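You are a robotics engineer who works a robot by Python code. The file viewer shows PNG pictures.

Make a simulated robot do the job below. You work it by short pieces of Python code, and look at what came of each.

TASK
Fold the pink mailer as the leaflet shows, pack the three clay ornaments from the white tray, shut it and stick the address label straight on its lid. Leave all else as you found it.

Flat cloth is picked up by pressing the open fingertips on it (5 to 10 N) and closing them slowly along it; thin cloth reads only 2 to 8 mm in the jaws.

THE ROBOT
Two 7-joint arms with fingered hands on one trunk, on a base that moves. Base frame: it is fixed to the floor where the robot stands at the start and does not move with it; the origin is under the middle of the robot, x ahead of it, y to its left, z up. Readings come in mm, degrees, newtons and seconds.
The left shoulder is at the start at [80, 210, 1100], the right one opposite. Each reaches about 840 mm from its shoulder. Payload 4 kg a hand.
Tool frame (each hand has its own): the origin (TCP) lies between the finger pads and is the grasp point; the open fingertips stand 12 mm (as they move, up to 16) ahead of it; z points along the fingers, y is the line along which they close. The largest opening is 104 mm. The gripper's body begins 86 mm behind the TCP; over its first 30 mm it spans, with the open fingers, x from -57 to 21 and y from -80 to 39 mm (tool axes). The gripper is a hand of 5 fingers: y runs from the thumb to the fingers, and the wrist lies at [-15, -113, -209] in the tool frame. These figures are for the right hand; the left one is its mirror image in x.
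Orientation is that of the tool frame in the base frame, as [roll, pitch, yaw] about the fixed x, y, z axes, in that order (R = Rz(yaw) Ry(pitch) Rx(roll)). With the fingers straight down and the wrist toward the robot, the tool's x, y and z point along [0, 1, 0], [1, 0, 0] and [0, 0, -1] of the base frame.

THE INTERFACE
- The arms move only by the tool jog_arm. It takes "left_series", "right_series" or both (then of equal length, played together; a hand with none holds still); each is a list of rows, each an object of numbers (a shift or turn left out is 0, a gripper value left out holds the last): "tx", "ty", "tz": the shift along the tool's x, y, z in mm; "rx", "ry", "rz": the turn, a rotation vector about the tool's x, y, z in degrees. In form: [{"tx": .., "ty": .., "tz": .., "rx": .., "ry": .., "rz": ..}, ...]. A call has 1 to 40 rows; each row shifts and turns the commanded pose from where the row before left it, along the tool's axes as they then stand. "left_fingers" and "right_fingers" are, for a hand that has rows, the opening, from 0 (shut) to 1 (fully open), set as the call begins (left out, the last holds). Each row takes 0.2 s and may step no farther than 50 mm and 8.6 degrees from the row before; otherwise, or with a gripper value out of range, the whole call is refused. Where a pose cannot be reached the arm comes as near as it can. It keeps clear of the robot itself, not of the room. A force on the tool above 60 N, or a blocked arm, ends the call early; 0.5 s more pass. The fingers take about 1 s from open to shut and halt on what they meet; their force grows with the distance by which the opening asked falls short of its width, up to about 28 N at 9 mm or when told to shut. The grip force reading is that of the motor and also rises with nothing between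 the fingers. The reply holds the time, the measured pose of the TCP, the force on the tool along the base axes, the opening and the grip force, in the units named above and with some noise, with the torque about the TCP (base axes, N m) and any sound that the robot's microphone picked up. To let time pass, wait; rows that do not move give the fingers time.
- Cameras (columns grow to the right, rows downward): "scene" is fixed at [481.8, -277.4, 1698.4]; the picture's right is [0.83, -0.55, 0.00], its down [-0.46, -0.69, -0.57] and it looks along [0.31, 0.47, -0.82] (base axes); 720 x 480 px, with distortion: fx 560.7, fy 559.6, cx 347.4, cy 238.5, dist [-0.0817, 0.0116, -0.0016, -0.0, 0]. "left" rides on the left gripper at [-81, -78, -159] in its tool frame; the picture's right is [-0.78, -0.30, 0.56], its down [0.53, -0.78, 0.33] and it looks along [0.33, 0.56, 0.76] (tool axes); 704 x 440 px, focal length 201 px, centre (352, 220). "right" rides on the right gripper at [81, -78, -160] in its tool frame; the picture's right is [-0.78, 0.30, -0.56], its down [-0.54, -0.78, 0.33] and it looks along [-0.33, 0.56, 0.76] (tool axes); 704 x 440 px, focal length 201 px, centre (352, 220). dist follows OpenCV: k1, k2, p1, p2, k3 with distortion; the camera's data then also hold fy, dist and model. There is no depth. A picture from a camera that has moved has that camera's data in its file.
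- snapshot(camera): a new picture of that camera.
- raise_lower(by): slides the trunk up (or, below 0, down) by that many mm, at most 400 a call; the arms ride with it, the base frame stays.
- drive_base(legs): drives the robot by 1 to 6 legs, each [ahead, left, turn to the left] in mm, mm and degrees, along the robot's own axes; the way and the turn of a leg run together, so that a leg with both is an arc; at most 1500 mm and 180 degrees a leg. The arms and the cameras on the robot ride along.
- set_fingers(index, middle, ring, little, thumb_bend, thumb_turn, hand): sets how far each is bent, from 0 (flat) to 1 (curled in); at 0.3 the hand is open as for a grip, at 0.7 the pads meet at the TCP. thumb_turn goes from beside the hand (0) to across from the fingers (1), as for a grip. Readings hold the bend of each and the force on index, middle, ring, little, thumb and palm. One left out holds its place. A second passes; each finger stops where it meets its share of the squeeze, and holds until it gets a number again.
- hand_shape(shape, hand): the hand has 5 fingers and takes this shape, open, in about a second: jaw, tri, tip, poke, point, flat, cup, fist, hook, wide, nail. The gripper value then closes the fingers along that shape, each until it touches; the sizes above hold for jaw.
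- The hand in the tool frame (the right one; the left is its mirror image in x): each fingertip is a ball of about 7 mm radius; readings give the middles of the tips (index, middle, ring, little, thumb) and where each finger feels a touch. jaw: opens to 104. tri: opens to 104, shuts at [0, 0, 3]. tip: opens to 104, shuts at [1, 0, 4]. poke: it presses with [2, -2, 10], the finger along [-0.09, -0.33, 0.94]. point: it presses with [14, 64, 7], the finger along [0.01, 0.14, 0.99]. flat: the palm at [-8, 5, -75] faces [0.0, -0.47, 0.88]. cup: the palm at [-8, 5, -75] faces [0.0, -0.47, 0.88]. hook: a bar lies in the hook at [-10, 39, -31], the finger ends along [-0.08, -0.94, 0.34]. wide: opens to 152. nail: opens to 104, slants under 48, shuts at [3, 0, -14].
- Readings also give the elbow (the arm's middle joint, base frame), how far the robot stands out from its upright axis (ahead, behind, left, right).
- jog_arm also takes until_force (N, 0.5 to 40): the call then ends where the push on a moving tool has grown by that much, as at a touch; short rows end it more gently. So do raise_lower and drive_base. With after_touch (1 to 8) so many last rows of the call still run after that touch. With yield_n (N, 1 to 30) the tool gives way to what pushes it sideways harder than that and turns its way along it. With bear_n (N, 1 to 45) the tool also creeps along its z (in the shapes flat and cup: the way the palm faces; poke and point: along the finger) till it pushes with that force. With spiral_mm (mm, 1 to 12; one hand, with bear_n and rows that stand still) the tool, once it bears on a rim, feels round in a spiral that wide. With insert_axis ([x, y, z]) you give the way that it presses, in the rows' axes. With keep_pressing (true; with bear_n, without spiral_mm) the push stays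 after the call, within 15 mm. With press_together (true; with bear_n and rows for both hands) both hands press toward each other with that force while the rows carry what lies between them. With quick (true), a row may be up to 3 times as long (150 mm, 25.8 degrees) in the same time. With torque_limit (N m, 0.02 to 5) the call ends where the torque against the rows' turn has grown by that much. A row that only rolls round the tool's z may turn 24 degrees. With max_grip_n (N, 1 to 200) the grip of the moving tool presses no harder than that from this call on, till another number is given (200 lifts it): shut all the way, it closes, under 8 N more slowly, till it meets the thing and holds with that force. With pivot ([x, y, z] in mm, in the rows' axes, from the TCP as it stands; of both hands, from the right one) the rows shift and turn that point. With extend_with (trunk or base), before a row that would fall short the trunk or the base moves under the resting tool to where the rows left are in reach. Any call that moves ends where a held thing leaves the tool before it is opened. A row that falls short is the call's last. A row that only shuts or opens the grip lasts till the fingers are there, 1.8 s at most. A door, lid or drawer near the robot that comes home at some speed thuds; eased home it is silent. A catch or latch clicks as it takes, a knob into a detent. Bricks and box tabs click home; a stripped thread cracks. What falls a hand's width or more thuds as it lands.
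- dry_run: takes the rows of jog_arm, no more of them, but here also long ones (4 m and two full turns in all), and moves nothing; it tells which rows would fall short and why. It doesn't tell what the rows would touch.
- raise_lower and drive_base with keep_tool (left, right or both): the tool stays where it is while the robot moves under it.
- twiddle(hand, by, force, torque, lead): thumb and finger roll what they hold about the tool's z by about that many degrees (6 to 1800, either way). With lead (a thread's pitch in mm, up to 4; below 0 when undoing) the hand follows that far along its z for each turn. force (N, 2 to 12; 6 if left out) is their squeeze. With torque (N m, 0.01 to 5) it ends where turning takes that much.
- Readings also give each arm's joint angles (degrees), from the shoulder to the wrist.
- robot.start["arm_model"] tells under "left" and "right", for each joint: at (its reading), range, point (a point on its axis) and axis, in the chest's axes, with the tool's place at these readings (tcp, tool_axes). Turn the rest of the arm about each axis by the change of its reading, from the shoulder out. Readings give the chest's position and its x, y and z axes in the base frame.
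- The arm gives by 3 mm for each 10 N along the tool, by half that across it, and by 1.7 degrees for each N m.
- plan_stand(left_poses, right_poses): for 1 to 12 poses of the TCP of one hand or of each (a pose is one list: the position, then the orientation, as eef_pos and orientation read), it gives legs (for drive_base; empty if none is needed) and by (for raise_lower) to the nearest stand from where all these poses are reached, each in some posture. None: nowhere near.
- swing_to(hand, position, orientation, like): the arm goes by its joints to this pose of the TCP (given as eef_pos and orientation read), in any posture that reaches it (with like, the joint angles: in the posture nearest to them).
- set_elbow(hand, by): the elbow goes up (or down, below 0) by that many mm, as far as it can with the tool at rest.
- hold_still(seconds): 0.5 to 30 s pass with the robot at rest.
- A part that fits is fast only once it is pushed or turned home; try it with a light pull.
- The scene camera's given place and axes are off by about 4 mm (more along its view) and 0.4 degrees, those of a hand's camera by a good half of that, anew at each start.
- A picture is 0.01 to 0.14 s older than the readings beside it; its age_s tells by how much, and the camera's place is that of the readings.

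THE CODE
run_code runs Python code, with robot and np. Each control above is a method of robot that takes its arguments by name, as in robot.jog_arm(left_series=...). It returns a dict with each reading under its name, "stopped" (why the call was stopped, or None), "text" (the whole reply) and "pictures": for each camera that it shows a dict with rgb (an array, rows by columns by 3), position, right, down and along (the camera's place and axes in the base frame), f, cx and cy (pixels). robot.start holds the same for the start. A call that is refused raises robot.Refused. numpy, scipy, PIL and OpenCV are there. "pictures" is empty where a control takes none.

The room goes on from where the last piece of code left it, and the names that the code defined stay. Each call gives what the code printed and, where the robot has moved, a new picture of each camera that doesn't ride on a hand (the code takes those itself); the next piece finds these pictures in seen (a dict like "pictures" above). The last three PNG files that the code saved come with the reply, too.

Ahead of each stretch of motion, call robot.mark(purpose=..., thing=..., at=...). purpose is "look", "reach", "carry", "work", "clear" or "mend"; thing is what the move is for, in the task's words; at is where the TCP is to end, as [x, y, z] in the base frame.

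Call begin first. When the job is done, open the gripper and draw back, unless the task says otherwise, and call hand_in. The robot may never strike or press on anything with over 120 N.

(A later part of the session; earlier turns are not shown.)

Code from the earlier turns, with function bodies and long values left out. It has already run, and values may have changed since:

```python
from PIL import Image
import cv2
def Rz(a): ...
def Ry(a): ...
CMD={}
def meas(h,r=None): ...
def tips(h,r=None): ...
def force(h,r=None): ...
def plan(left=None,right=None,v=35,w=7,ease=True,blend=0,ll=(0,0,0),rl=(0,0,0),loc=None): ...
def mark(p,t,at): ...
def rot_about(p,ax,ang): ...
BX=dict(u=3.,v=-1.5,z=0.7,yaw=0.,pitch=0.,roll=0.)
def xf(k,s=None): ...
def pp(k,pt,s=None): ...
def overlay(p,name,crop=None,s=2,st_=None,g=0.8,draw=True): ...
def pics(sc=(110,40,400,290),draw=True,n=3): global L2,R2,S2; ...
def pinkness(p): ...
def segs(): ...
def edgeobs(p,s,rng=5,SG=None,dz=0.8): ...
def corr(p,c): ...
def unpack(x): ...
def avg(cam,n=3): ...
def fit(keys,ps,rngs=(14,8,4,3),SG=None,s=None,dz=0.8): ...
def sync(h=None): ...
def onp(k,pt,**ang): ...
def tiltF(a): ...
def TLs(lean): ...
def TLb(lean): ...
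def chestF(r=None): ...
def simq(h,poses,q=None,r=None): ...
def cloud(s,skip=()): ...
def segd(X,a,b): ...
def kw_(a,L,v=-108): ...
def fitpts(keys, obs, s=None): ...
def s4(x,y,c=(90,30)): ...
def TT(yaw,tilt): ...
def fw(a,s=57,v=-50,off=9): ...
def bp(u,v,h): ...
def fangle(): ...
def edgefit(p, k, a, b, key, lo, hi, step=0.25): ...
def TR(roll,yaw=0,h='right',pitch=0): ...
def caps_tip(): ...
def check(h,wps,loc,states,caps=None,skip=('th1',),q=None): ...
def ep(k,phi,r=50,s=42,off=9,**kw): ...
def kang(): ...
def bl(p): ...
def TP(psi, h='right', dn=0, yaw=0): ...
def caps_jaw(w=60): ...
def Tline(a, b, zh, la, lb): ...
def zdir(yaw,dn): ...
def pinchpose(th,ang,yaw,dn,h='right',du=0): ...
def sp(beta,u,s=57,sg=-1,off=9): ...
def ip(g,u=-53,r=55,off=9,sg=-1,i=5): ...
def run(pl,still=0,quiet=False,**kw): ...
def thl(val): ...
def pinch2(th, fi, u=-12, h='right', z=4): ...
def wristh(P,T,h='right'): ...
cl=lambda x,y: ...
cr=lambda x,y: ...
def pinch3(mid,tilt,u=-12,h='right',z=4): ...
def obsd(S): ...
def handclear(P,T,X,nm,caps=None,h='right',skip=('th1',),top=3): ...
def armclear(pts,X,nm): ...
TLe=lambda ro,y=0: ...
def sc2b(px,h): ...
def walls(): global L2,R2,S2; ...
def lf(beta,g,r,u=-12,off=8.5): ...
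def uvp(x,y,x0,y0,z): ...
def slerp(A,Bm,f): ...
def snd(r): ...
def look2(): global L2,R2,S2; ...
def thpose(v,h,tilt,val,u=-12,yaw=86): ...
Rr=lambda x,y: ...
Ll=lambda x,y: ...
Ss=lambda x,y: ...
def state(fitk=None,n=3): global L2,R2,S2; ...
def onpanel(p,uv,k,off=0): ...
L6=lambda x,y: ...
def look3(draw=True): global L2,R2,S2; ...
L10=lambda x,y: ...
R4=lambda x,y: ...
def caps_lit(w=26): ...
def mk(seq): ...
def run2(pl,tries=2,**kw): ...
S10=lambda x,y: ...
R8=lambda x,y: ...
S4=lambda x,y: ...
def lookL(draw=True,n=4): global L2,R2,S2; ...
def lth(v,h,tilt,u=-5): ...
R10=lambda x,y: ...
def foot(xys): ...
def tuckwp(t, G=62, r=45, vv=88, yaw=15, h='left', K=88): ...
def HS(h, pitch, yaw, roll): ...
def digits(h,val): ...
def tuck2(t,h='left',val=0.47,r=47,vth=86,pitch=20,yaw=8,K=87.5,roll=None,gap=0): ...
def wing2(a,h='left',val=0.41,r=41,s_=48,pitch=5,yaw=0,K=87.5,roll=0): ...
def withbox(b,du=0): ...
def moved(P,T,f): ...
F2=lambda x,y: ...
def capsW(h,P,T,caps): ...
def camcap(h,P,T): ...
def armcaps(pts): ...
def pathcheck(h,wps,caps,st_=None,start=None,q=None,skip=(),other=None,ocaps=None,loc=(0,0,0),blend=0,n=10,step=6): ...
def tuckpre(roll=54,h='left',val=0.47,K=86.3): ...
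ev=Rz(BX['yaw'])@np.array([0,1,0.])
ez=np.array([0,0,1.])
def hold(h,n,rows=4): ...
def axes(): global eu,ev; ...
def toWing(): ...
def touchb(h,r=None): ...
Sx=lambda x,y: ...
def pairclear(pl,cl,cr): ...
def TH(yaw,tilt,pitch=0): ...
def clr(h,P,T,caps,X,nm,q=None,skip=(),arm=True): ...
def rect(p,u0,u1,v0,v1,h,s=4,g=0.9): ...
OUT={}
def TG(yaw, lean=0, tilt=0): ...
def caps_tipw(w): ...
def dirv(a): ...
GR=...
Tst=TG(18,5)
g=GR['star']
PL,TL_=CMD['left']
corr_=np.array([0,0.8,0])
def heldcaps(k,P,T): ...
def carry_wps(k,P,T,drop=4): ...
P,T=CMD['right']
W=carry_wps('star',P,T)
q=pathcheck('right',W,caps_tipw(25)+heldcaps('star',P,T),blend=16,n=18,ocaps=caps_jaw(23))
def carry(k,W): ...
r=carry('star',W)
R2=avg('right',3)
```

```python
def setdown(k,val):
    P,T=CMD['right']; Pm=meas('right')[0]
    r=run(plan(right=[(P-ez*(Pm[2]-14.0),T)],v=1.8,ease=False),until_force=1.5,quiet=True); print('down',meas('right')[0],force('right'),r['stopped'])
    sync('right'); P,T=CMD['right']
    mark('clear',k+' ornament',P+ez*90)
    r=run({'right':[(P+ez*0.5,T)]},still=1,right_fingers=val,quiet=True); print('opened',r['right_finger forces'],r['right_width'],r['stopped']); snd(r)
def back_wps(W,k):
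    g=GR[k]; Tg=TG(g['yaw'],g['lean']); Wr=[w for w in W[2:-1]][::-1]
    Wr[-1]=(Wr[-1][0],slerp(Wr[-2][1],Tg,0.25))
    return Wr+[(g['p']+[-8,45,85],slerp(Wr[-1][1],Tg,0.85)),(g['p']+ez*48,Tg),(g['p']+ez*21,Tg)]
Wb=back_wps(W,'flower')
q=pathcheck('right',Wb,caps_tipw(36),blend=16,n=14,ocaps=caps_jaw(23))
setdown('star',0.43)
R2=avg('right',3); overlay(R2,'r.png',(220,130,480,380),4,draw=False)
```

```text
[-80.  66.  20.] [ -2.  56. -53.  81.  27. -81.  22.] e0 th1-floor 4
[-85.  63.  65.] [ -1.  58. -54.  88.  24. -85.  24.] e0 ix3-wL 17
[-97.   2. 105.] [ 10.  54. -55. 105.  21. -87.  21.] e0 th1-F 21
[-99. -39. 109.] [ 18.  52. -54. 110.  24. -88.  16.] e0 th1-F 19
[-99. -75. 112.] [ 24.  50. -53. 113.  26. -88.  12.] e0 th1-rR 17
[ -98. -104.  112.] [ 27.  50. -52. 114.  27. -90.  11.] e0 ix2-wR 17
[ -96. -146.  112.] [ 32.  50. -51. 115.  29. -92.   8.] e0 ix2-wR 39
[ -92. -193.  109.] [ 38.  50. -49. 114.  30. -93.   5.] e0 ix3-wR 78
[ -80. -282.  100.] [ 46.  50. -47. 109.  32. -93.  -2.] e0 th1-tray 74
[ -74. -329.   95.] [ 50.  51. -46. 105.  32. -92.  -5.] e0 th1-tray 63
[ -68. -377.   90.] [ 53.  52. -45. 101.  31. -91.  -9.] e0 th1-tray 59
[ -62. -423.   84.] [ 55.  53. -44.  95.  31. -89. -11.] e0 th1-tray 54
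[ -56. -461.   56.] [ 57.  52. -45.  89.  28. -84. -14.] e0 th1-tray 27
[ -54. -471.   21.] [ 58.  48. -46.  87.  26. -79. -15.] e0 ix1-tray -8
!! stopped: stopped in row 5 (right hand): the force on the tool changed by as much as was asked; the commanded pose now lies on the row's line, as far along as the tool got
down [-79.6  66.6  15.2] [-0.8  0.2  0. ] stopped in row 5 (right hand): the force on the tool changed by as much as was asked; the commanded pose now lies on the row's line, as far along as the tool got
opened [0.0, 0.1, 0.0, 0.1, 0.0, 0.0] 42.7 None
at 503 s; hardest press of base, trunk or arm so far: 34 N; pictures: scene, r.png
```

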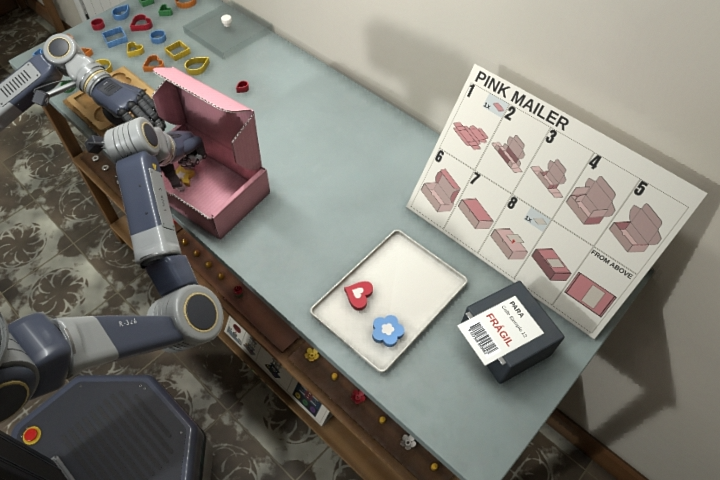

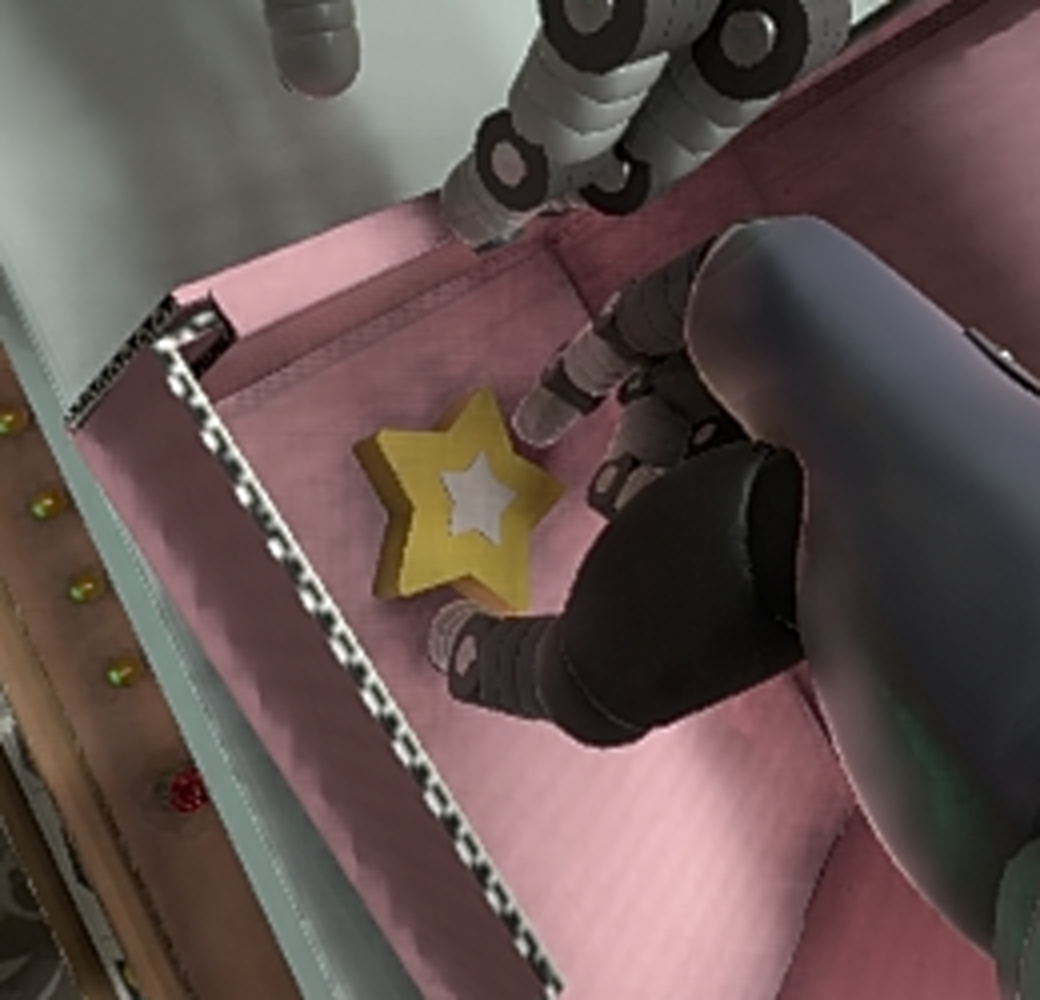

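```python
def goto_orn(k,Wb,val):
    g=GR[k]; Tg=TG(g['yaw'],g['lean']); tip=Tg@np.array([-0.5,0,3.8]); g['P']=g['p']-tip*[1,1,0]+ez*15.4
    Wb=Wb[:-2]+[(g['P']+ez*34,Tg),(g['P']+ez*2,Tg)]
    mark('reach',k+' ornament',g['P'])
    r=run2(plan(right=Wb,v=36,w=7,blend=16),right_fingers=val); snd(r); print(tips('right')[[0,4]].round(1))
    global R2
    R2=avg('right',3); overlay(R2,'r.png',(250,160,450,360),5,draw=False)
goto_orn('flower',Wb,0.6)
```

```text
t 508.3 stopped: None | base [123.4, 329.2, 13.0] chest z 1096.9
  TEXT ['left_still pressing with: 10', 'left_touch: [[-5.4, 20.1, 9.4], [10.9, 21.0, 9.8], -, -, -]', "right joints allow a turn about the tool's z of: [170.0, -120.0]", 'hardest press of base, trunk or arm so far: 34 N']
  right P [ -55.3 -470.5   17.8] cmd-P [ 1.2  1.5 -0.4] dang 0.5 F [ 0.   0.2 -0.3] w 63.8 ff [0.0, 0.1, 0.1, 0.1, 0.1, 0.0] 
     q [57.6, 47.3, -45.7, 87.4, 24.9, -79.2, -15.5] idx [ -17.7 -469.6   14.7] thumb [ -93.5 -474.5   15.8]
[[ -17.7 -469.6   14.7]
 [ -93.5 -474.5   15.8]]
at 508 s; hardest press of base, trunk or arm so far: 34 N; pictures: scene, r.png
```

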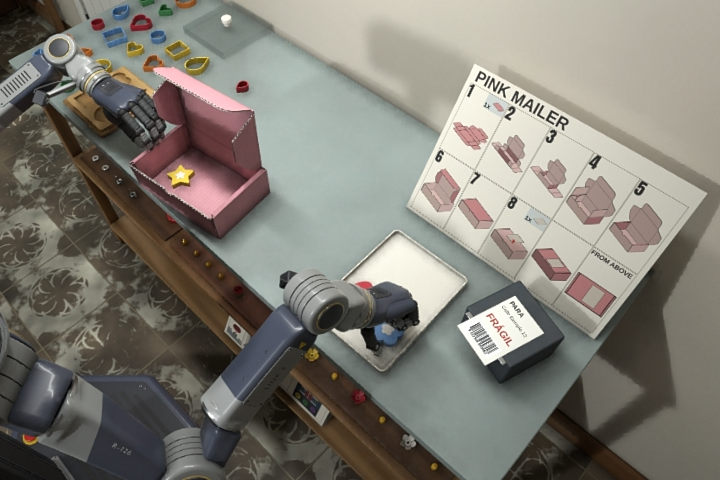

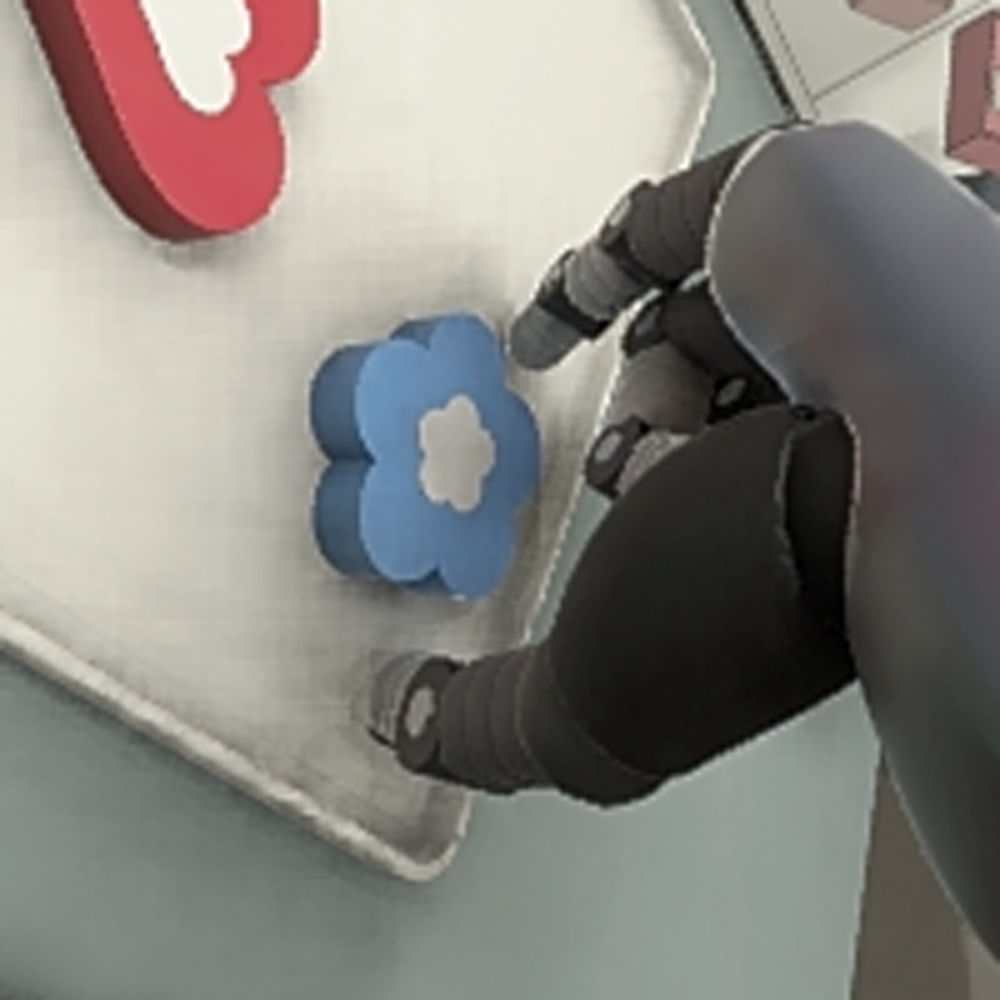

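```python
def pinch(k):
    g=GR[k]; P,T=CMD['right']; t=tips('right')[[0,4]]; mid=t.mean(0)
    tilt=np.degrees((t[1,2]-t[0,2]+0.8)/np.linalg.norm(t[0]-t[1])); y=T[:,1]; ax=np.cross(y,ez); ax/=np.linalg.norm(ax)
    T2=cv2.Rodrigues(ax*np.radians(tilt))[0]@T
    d=np.r_[g['p'][:2]-mid[:2],11.7-mid[2]]; print('corr',d.round(1),tilt)
    r=run({'right':[(P+d,T2)]},quiet=True); print(tips('right')[[0,4]].round(1),force('right'))
    r=run({'right':[(P+d,T2)]},still=2,right_fingers=0.0,max_grip_n=8); snd(r); print(tips('right')[[0,4]].round(1))
    global R2
    R2=avg('right',3); overlay(R2,'r.png',(250,160,450,360),5,draw=False)
pinch('flower')
P,T=CMD['right']; W=carry_wps('flower',P,T,drop=3)
q=pathcheck('right',W,caps_tipw(29)+heldcaps('flower',P,T),blend=16,n=18,ocaps=caps_jaw(23))
a=rect(avg('scene',4),-150,20,-110,140,15,4,g=0.8); Image.fromarray(a).save('a.png')
```

```text
corr [ 1.6  1.3 -3.5] 1.4222026729858737
[[ -17.  -468.3   13.5]
 [ -94.5 -473.3   12.7]] [0.7 1.  2.5]
t 510.7 stopped: None | base [123.4, 329.2, 13.0] chest z 1097.7
  TEXT ['left_still pressing with: 10', 'left_touch: [[-7.0, 20.1, 9.1], [11.3, 19.8, 10.6], -, -, -]', 'right_touch: [[0.9, 15.6, 5.8], -, -, -, [-1.8, -28.9, 5.1]]', "right joints allow a turn about the tool's z of: [180.0, -120.0]", 'hardest press of base, trunk or arm so far: 34 N']
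  right P [ -54.9 -469.4   15.5] cmd-P [ 2.4  1.6 -1.6] dang 0.5 F [-0.2 -0.2  1.9] w 35.2 ff [8.5, 0.1, 0.0, 0.1, 9.0, 0.0] 
     q [57.9, 46.1, -45.8, 87.9, 24.2, -77.5, -15.5] idx [ -35.5 -469.3   13. ] thumb [ -87.5 -474.6   12.8]
[[ -35.5 -469.3   13. ]
 [ -87.5 -474.6   12.8]]
[ -52. -468.   14.] [ 58.  46. -46.  87.  24. -77. -15.] e0 ix1-tray -8
[ -55. -461.   46.] [ 57.  49. -45.  90.  27. -81. -15.] e0 th1-tray 16
[ -63. -439.   73.] [ 57.  50. -44.  95.  30. -84. -16.] e0 th1-tray 42
[ -68. -410.   88.] [ 57.  50. -44. 100.  31. -86. -16.] e0 th1-tray 57
[ -72. -374.   91.] [ 55.  48. -46. 105.  30. -87. -14.] e0 th1-tray 60
[ -76. -339.   95.] [ 53.  47. -48. 109.  29. -88. -12.] e0 th1-tray 63
[ -80. -303.   98.] [ 50.  46. -49. 112.  27. -89. -10.] e0 th1-tray 66
[ -84. -268.  102.] [ 47.  46. -51. 115.  26. -89.  -8.] e0 th1-tray 81
[ -91. -202.  108.] [ 40.  47. -54. 118.  22. -90.  -3.] e0 orn-rR 71
[ -95. -167.  111.] [ 35.  47. -56. 118.  20. -90.  -0.] e0 orn-rR 42
[ -97. -131.  112.] [ 30.  48. -58. 118.  18. -90.   2.] e0 orn-oR 25
[-99. -95. 112.] [ 25.  49. -59. 117.  15. -89.   4.] e0 orn-rR 23
[-99. -72. 112.] [ 22.  50. -60. 115.  14. -88.   6.] e0 th1-rR 20
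[-97. -54. 110.] [ 19.  51. -60. 113.  13. -88.   7.] e0 orn-F 24
[-90. -20. 105.] [ 12.  54. -60. 107.  12. -88.  11.] e0 orn-F 26
[-81.   8.  94.] [  6.  55. -59. 100.  12. -87.  13.] e0 orn-F 32
[-50.  14.  38.] [  4.  56. -56.  85.  21. -82.   9.] e0 cur-lid 17
[-45.  15.  17.] [  3.  55. -57.  82.  21. -79.   8.] e0 th1-floor 1
at 511 s; hardest press of base, trunk or arm so far: 34 N; pictures: scene, r.png, a.png
```

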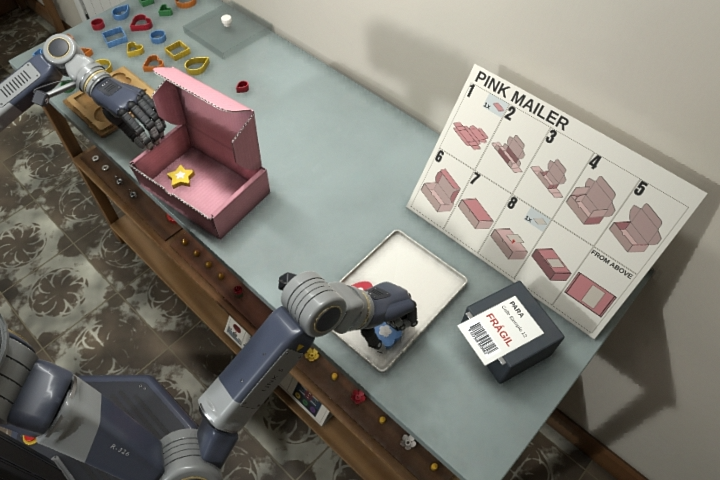

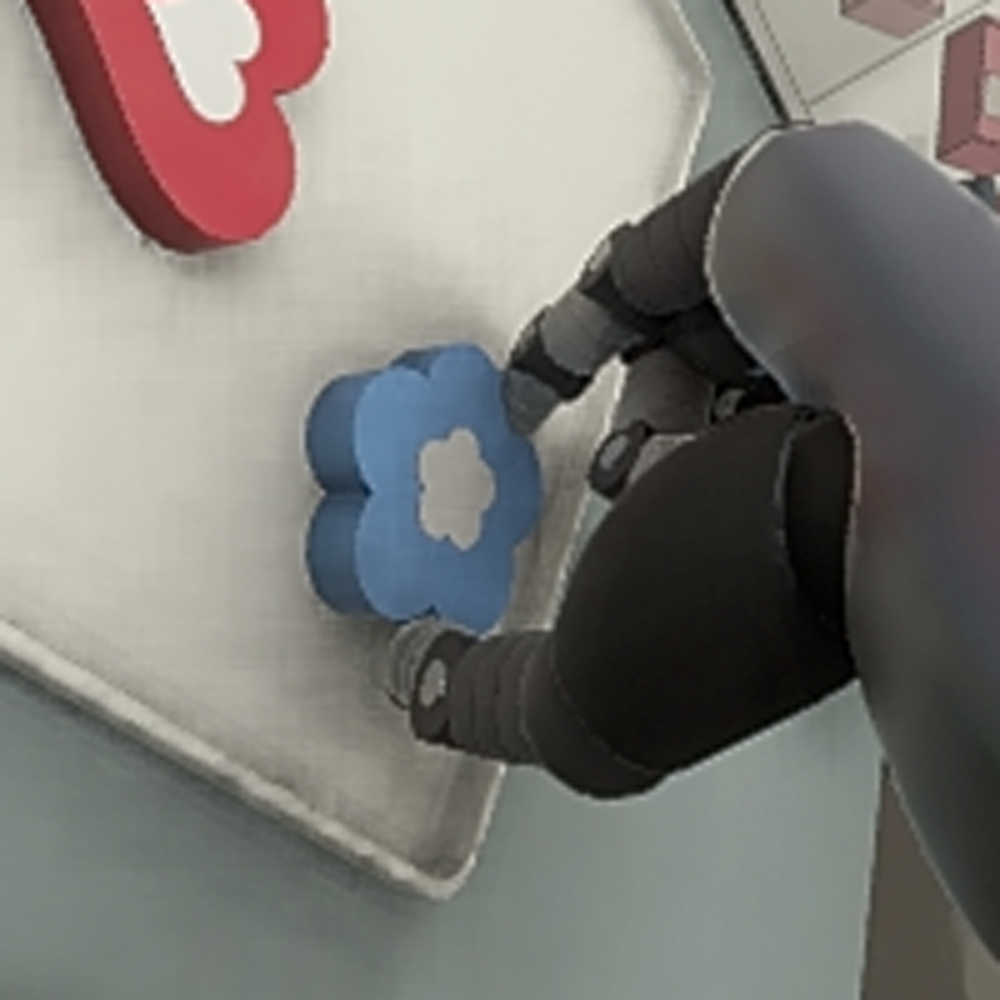

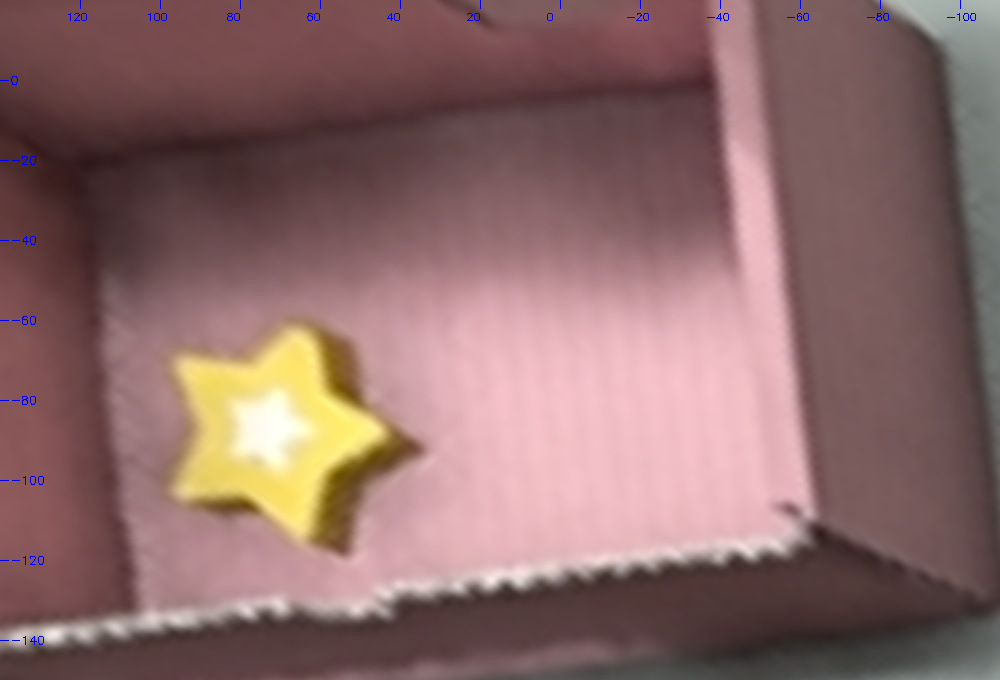

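```python
GR['flower']['at']=(22,2)
W=carry_wps('flower',P,T,drop=4)
r=carry('flower',W)
print(touchb('right'),np.array(r['right_fingertips'])[[0,4]])
R2=avg('right',3); overlay(R2,'r.png',(220,130,480,380),4,draw=False)
```

```text
t 516.2 stopped: None | base [123.4, 329.2, 13.0] chest z 1098.3
  TEXT ['left_still pressing with: 10', 'left_touch: [[-6.1, 20.9, 8.7], [11.2, 19.2, 10.0], -, -, -]', 'right_touch: [[0.1, 14.8, 4.3], -, -, -, [-1.7, -27.0, 3.6]]', "right joints allow a turn about the tool's z of: [90.0, -100.0]", 'hardest press of base, trunk or arm so far: 34 N']
  right P [-44.1  18.8  18.1] cmd-P [ 0.5  0.4 -0.3] dang 0.4 F [-0.7 -0.2 -0.5] w 33.9 ff [4.2, 0.1, 0.0, 0.0, 3.8, 0.0] 
     q [2.8, 55.6, -57.2, 81.9, 21.2, -79.7, 8.7] idx [-29.1  31.7  14.6] thumb [-66.5  -5.6  16.1]
[array([39.2,  5. , 13.9]), None, None, None, array([  5.9, -20.2,  15.4])] [[  0.5  19.8   3.4]
 [ -2.  -33.    3. ]]
at 516 s; hardest press of base, trunk or arm so far: 34 N; pictures: scene, r.png
```

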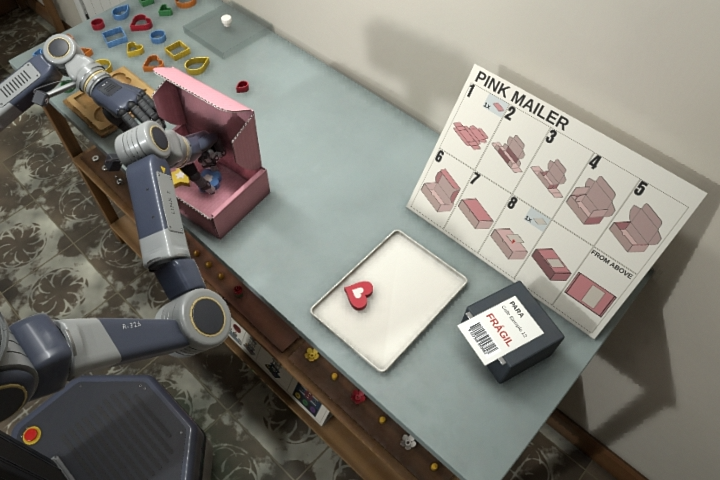

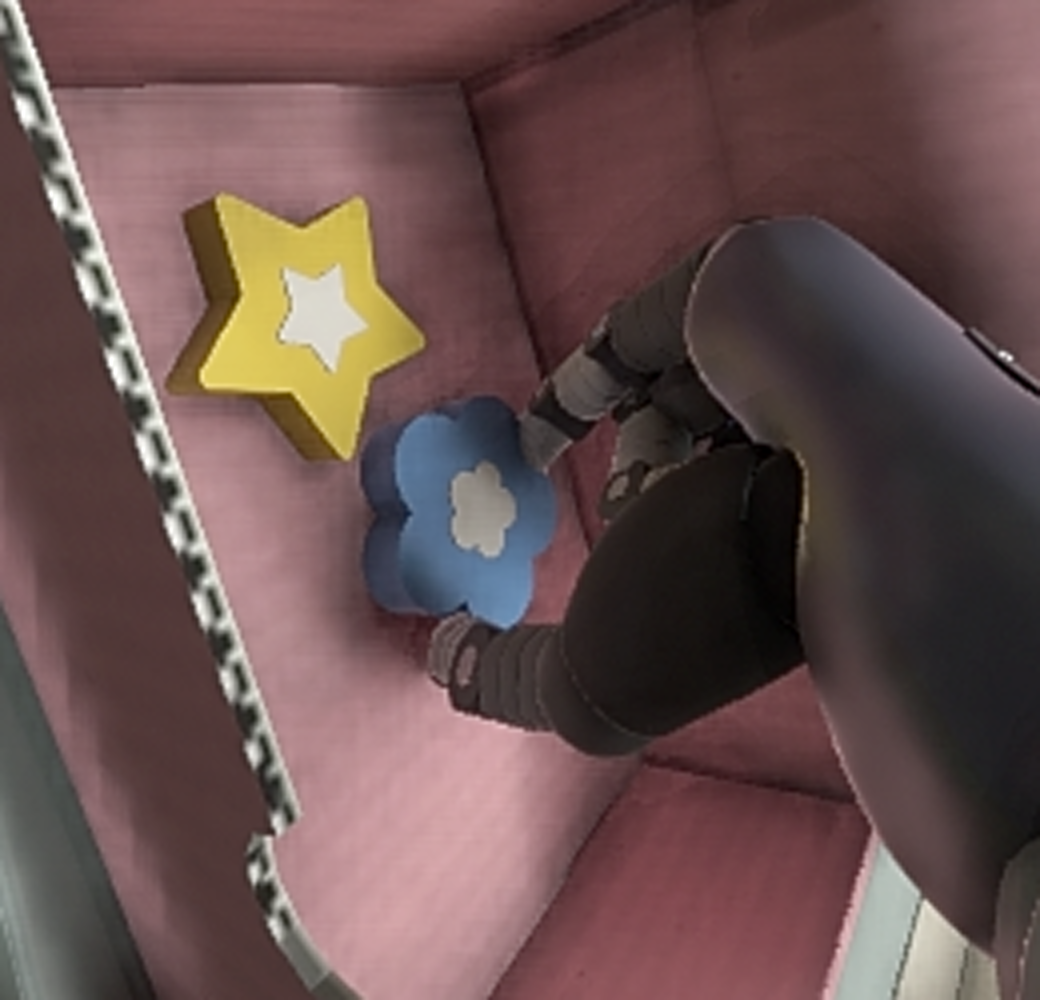

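```python
setdown('flower',0.59)
Wb=back_wps(W,'heart')
q=pathcheck('right',Wb,caps_tipw(37),blend=16,n=14,ocaps=caps_jaw(23))
R2=avg('right',3); overlay(R2,'r.png',(220,130,480,380),4,draw=False)
```

```text
!! stopped: stopped in row 3 (right hand): the force on the tool changed by as much as was asked; the commanded pose now lies on the row's line, as far along as the tool got
down [-43.7  20.5  15.5] [0.  0.5 2. ] stopped in row 3 (right hand): the force on the tool changed by as much as was asked; the commanded pose now lies on the row's line, as far along as the tool got
opened [0.1, 0.1, 0.0, 0.0, 0.0, 0.0] 62.7 None
[-44.  20.  15.] [  2.  56. -57.  81.  21. -79.   9.] e0 th1-floor 0
[-58.  17.  52.] [  4.  57. -57.  88.  19. -83.  11.] e0 ix1-K 20
[-88.  -7. 103.] [  9.  55. -60. 105.  12. -88.  13.] e0 th1-F 28
[-96. -48. 109.] [ 17.  52. -61. 112.  13. -88.   9.] e0 th1-F 22
[-99. -71. 112.] [ 21.  51. -61. 115.  14. -89.   7.] e0 th1-rR 18
[ -98. -112.  112.] [ 25.  50. -59. 117.  12. -93.   9.] e0 ix2-wR 18
[ -97. -136.  112.] [ 27.  49. -58. 117.  12. -95.  10.] e0 ix2-wR 29
[ -91. -177.  110.] [ 29.  50. -56. 116.  10. -99.  12.] e0 ix3-wR 58
[ -66. -250.   98.] [  30.   52.  -51.  106.    6. -104.   19.] e0 th1-tab 79
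[ -55. -284.   93.] [  31.   53.  -49.   99.    5. -105.   22.] e0 th1-tab 75
[ -43. -318.   87.] [  30.   56.  -47.   92.    4. -106.   25.] e0 th1-tray 59
[ -36. -348.   72.] [  31.   56.  -46.   86.    2. -105.   27.] e0 th1-tray 42
[ -31. -373.   48.] [  32.   55.  -46.   81.    1. -102.   29.] e0 th1-tray 19
[ -31. -377.   21.] [ 33.  52. -47.  80.  -1. -99.  31.] e0 ix1-tray -8
at 519 s; hardest press of base, trunk or arm so far: 34 N; pictures: scene, r.png
```

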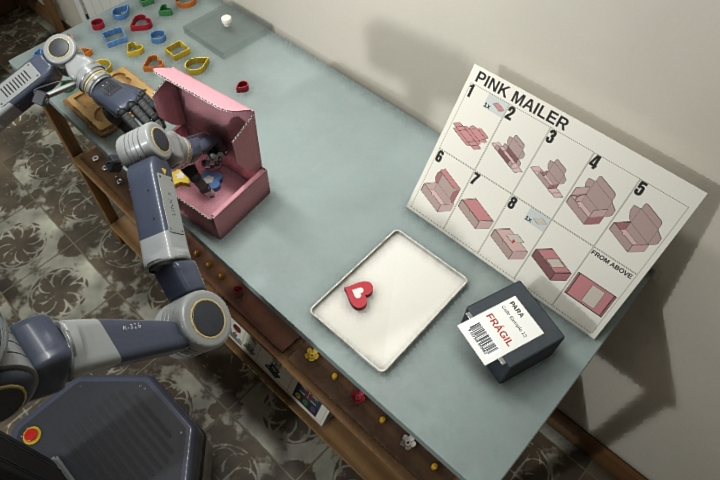

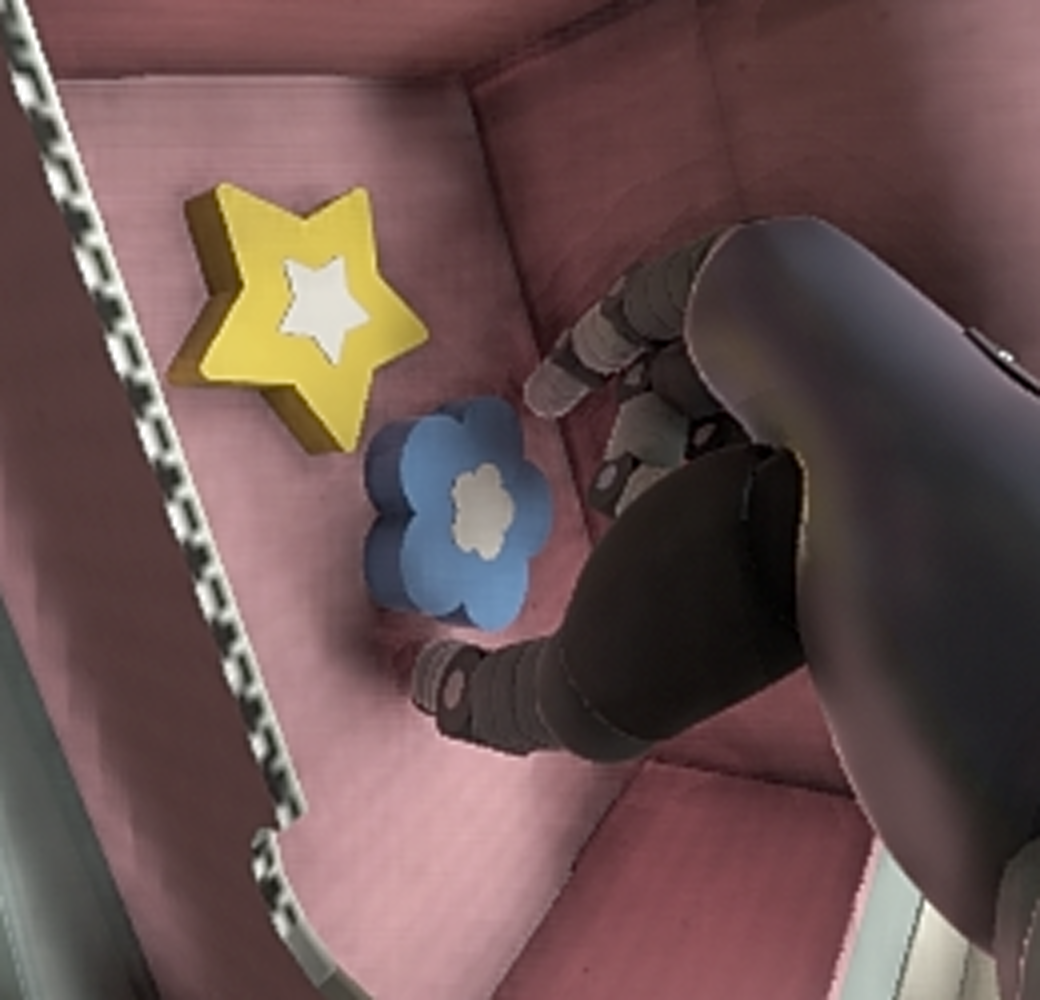

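```python
goto_orn('heart',Wb,0.59)
a=rect(avg('scene',4),-150,20,-110,140,15,4,g=0.8); Image.fromarray(a).save('a.png')
```

```text
t 524.1 stopped: None | base [123.4, 329.2, 13.0] chest z 1099.0
  TEXT ['left_still pressing with: 10', 'left_touch: [[-7.4, 19.6, 10.0], [11.2, 20.6, 10.1], -, -, -]', "right joints allow a turn about the tool's z of: [90.0, -120.0]", 'hardest press of base, trunk or arm so far: 34 N']
  right P [ -30.3 -376.8   18.1] cmd-P [ 0.5  1.7 -0.7] dang 0.2 F [0.1 0.1 0.3] w 62.7 ff [0.0, 0.1, 0.0, 0.0, 0.0, 0.0] 
     q [32.9, 51.2, -46.1, 80.2, -1.7, -98.4, 30.2] idx [   1.7 -397.4   14.4] thumb [ -64.  -358.6   15. ]
[[   1.7 -397.4   14.4]
 [ -64.  -358.6   15. ]]
at 524 s; hardest press of base, trunk or arm so far: 34 N; pictures: scene, r.png, a.png
```

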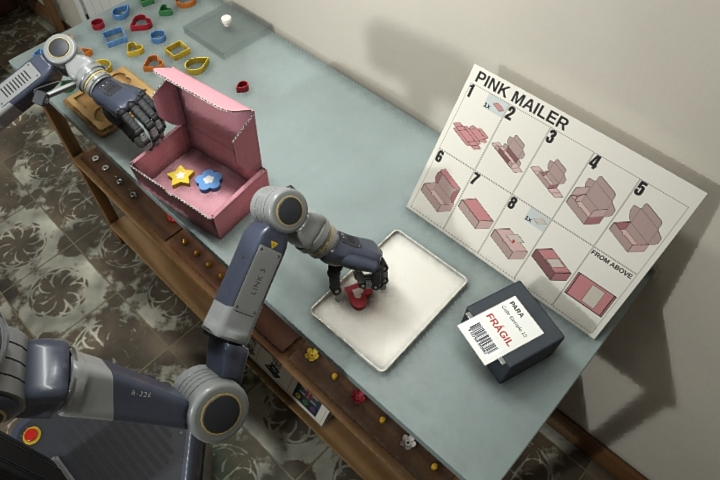

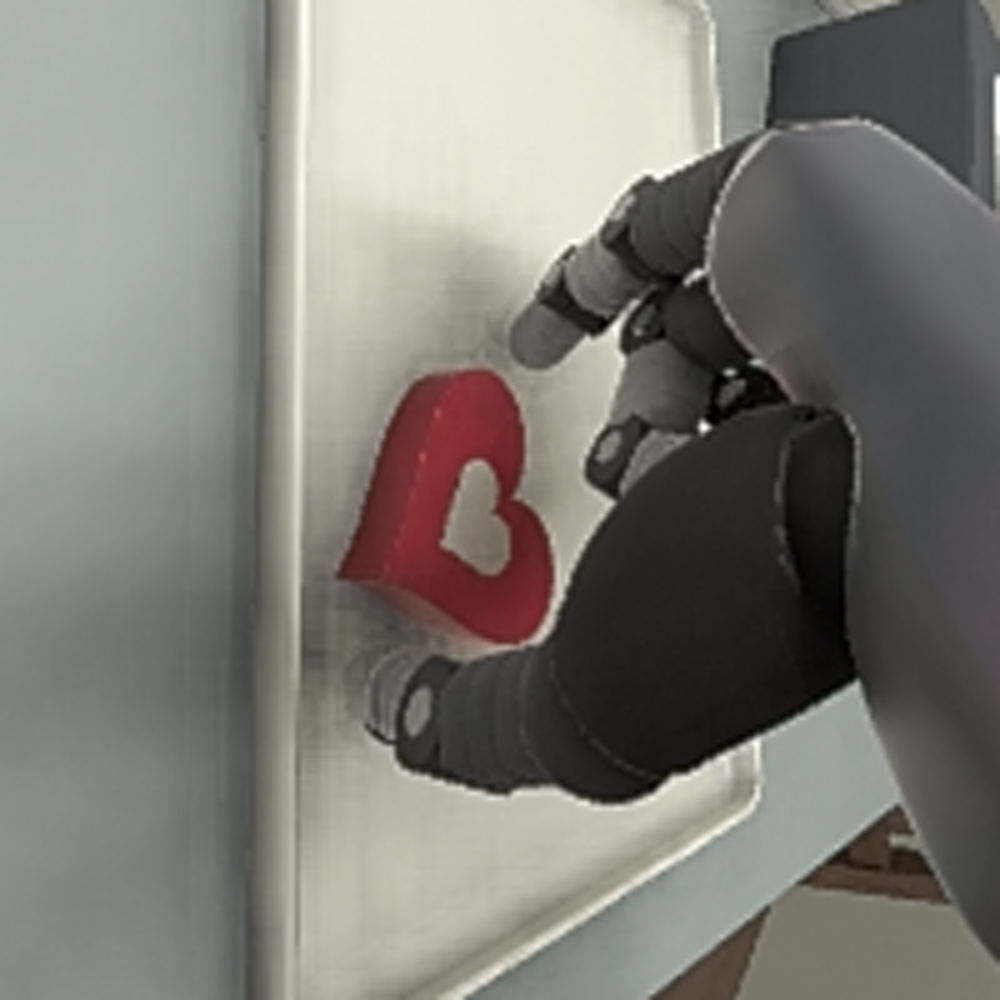

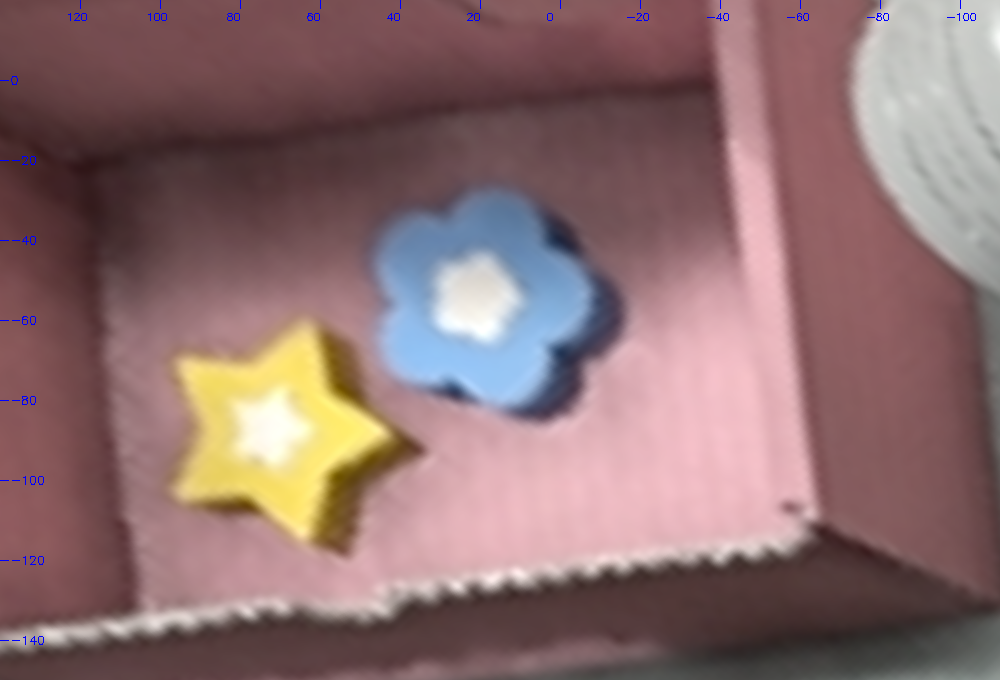

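```python
GR['heart']['p']=GR['heart']['p']+1.0*dirv(60)
def pinch(k,ht=12.9):
    g=GR[k]; P,T=CMD['right']; t=tips('right')[[0,4]]; mid=t.mean(0)
    tilt=np.degrees((t[1,2]-t[0,2])/np.linalg.norm(t[0]-t[1])); y=T[:,1]; ax=np.cross(y,ez); ax/=np.linalg.norm(ax)
    T2=cv2.Rodrigues(ax*np.radians(tilt))[0]@T
    d=np.r_[g['p'][:2]-mid[:2],ht-mid[2]]; print('corr',d.round(1),tilt)
    r=run({'right':[(P+d,T2)]},quiet=True); print(tips('right')[[0,4]].round(1),force('right'))
    r=run({'right':[(P+d,T2)]},still=2,right_fingers=0.0,max_grip_n=9); snd(r); print(tips('right')[[0,4]].round(1))
    global R2
    R2=avg('right',3); overlay(R2,'r.png',(250,160,450,360),5,draw=False)
pinch('heart')
P,T=CMD['right']
for at,py in (((2,-58),32),((6,-57),26),((6,-57),20)):
    GR['heart'].update(at=at,pyaw=py); W=carry_wps('heart',P,T,drop=4); print(at,py)
    q=pathcheck('right',W[2:],caps_tipw(33)+heldcaps('heart',P,T),start=W[1],blend=12,n=10,ocaps=caps_jaw(23),skip=('th1','ix1'))
```

```text
corr [ 1.   2.2 -1.8] 0.43750043697767965
[[   1.7 -394.1   13.2]
 [ -64.  -355.3   13.1]] [-0.4  0.2 -0.2]
t 526.9 stopped: None | base [123.4, 329.2, 13.0] chest z 1099.0
  TEXT ['left_still pressing with: 10', 'left_touch: [[-6.4, 20.6, 9.5], [10.8, 20.8, 10.2], -, -, -]', 'right_touch: [[-0.2, 21.6, 4.3], -, -, -, [0.8, -25.5, 2.9]]', "right joints allow a turn about the tool's z of: [90.0, -130.0]", 'hardest press of base, trunk or arm so far: 34 N']
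  right P [ -30.4 -373.5   16.5] cmd-P [ 1.6  0.7 -0.9] dang 0.2 F [0.  0.2 0.6] w 40.5 ff [8.0, 0.0, 0.0, 0.0, 8.1, 0.0] 
     q [32.6, 50.9, -46.4, 80.2, -2.2, -98.2, 30.7] idx [  -8.4 -387.    13.3] thumb [ -57.3 -360.    13.3]
[[  -8.4 -387.    13.3]
 [ -57.3 -360.    13.3]]
(2, -58) 32
[ -43. -333.   88.] [  33.   54.  -46.   93.    3. -103.   21.] e0 th1-tray 56
[ -55. -293.   93.] [  32.   52.  -48.  101.    5. -103.   18.] e0 orn-tray 65
[ -67. -254.   99.] [  32.   50.  -51.  108.    6. -101.   15.] e0 th1-tab 79
[ -90. -180.  109.] [ 30.  48. -55. 116.  10. -97.  10.] e0 ix3-wR 62
[ -93. -139.  110.] [ 26.  48. -57. 116.  11. -95.   9.] e0 ix3-wR 31
[ -89. -104.  107.] [ 22.  50. -58. 113.  10. -93.  10.] e0 ix2-wR 12
[-86. -80. 104.] [ 18.  51. -58. 111.  10. -92.  11.] e0 orn-rR 16
[-76. -31.  84.] [ 12.  53. -58. 103.  13. -88.  11.] e0 orn-iR 16
[-74. -31.  78.] [ 12.  53. -58. 101.  14. -88.  10.] e0 orn-iR 15
[-65. -30.  20.] [ 11.  51. -58.  92.  19. -84.   8.] e0 ix1-tab 5
(6, -57) 26
[ -43. -333.   88.] [  32.   54.  -46.   93.    3. -104.   22.] e0 th1-tray 56
[ -55. -293.   93.] [  32.   52.  -48.  101.    4. -104.   20.] e0 orn-tray 65
[ -67. -254.   99.] [  31.   50.  -51.  107.    5. -103.   18.] e0 th1-tab 79
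[ -90. -180.  109.] [  28.   48.  -55.  115.    7. -100.   14.] e0 kn-wR 63
[ -93. -139.  110.] [ 24.  49. -57. 115.   7. -98.  14.] e0 ix3-wR 30
[ -88. -104.  107.] [ 19.  50. -58. 112.   7. -96.  16.] e0 ix2-wR 9
[-86. -92. 106.] [ 18.  51. -58. 111.   7. -96.  16.] e0 ix2-wR 12
[-81. -51. 102.] [ 12.  53. -58. 107.   7. -93.  17.] e0 orn-rR 18
[-69. -29.  75.] [  9.  53. -58.  99.  11. -90.  16.] e0 orn-iR 16
[-60. -28.  20.] [  8.  52. -57.  89.  15. -87.  14.] e0 ix1-tab 5
(6, -57) 20
[ -43. -333.   88.] [  32.   54.  -46.   93.    2. -105.   23.] e0 th1-tray 57
[ -55. -293.   93.] [  31.   52.  -48.  100.    3. -105.   22.] e0 orn-tray 65
[ -67. -254.   99.] [  30.   51.  -50.  106.    4. -104.   20.] e0 th1-tab 79
[ -90. -180.  109.] [  26.   49.  -55.  114.    5. -102.   18.] e0 kn-wR 62
[ -93. -139.  110.] [  22.   50.  -57.  114.    4. -101.   19.] e0 ix3-wR 30
[-87. -98. 106.] [ 16.  51. -58. 110.   4. -99.  21.] e0 ix2-wR 7
[-86. -92. 106.] [ 15.  51. -58. 110.   4. -99.  21.] e0 ix2-wR 8
[-81. -51. 102.] [  9.  53. -58. 105.   4. -97.  22.] e0 orn-rR 17
[-69. -29.  75.] [  6.  54. -57.  97.   8. -94.  22.] e0 orn-iR 16
[-59. -28.  20.] [  5.  52. -57.  88.  12. -90.  20.] e0 ix1-tab 5
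at 527 s; hardest press of base, trunk or arm so far: 34 N; pictures: scene, r.png
```

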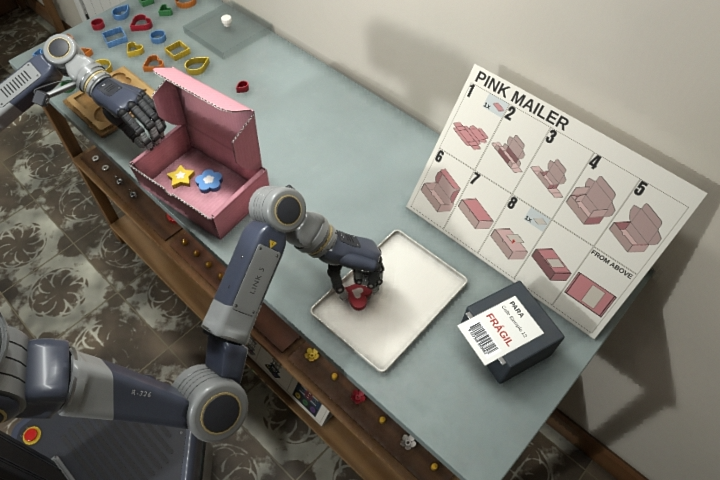

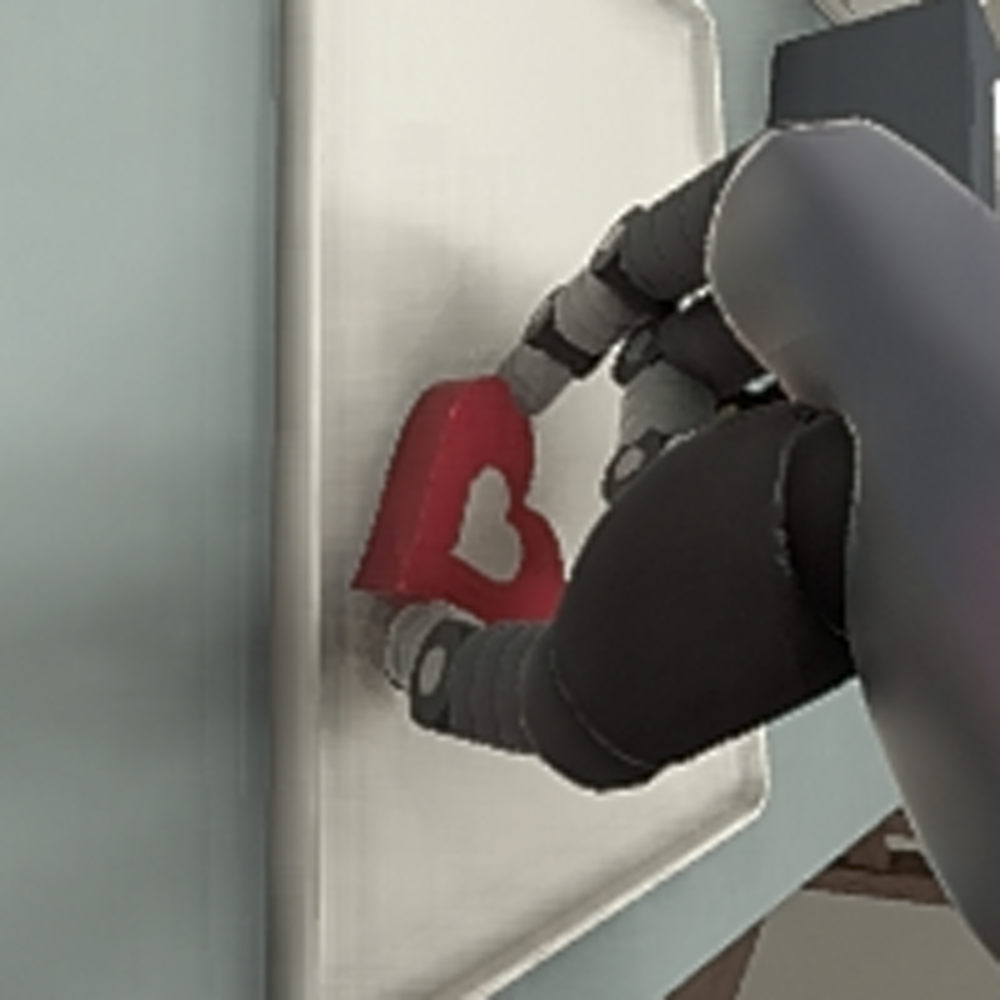

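```python
GR['heart'].update(at=(1,-59),pyaw=23); W=carry_wps('heart',P,T,drop=4)
W.insert(3,(bp(-42,-92,110),W[3][1]))
q=pathcheck('right',W[2:],caps_tipw(30)+heldcaps('heart',P,T),start=W[1],blend=16,n=8,ocaps=caps_jaw(23),skip=('th1','ix1'))
r=carry('heart',W)
print(touchb('right'),np.array(r['right_fingertips'])[[0,4]])
R2=avg('right',3); overlay(R2,'r.png',(220,130,480,380),4,draw=False)
```

```text
[ -43. -333.   88.] [  32.   54.  -46.   93.    3. -104.   23.] e0 th1-tray 57
[ -59. -282.   95.] [  31.   51.  -49.  102.    4. -104.   20.] e0 orn-tray 68
[ -88. -186.  109.] [  27.   49.  -55.  114.    6. -101.   16.] e0 kn-wR 65
[ -97. -133.  111.] [ 23.  49. -57. 116.   7. -99.  16.] e0 ix3-wR 32
[ -99. -104.  111.] [ 19.  50. -58. 115.   7. -98.  16.] e0 ix2-wR 21
[-89. -53. 104.] [ 12.  52. -59. 108.   7. -95.  18.] e0 orn-rR 20
[-73. -32.  76.] [  8.  53. -58.  99.   9. -92.  19.] e0 orn-rR 14
[-64. -31.  20.] [  7.  51. -57.  90.  13. -89.  17.] e0 ix1-tab 5
t 531.6 stopped: None | base [123.4, 329.2, 13.0] chest z 1099.5
  TEXT ['left_still pressing with: 10', 'left_touch: [[-5.3, 20.0, 11.0], [11.2, 19.9, 10.0], -, -, -]', 'right_touch: [[0.9, 22.0, 3.5], -, -, -, [1.2, -25.3, 2.1]]', "right joints allow a turn about the tool's z of: [100.0, -130.0]", 'hardest press of base, trunk or arm so far: 34 N']
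  right P [-65.1 -32.6  19.4] cmd-P [0.9 1.9 0.1] dang 0.3 F [-0.4  0.9 -0.3] w 40.8 ff [8.5, 0.0, 0.1, 0.1, 8.7, 0.1] 
     q [7.8, 51.1, -58.0, 91.0, 13.3, -89.0, 17.5] idx [-42.5 -20.2  15.9] thumb [-90.3 -49.2  16.5]
[array([ 19.3, -42.5,  15.8]), None, None, None, array([-24.6, -60.1,  17. ])] [[  0.6  25.8   3.5]
 [ -0.6 -30.1   3.3]]
at 532 s; hardest press of base, trunk or arm so far: 34 N; pictures: scene, r.png
```

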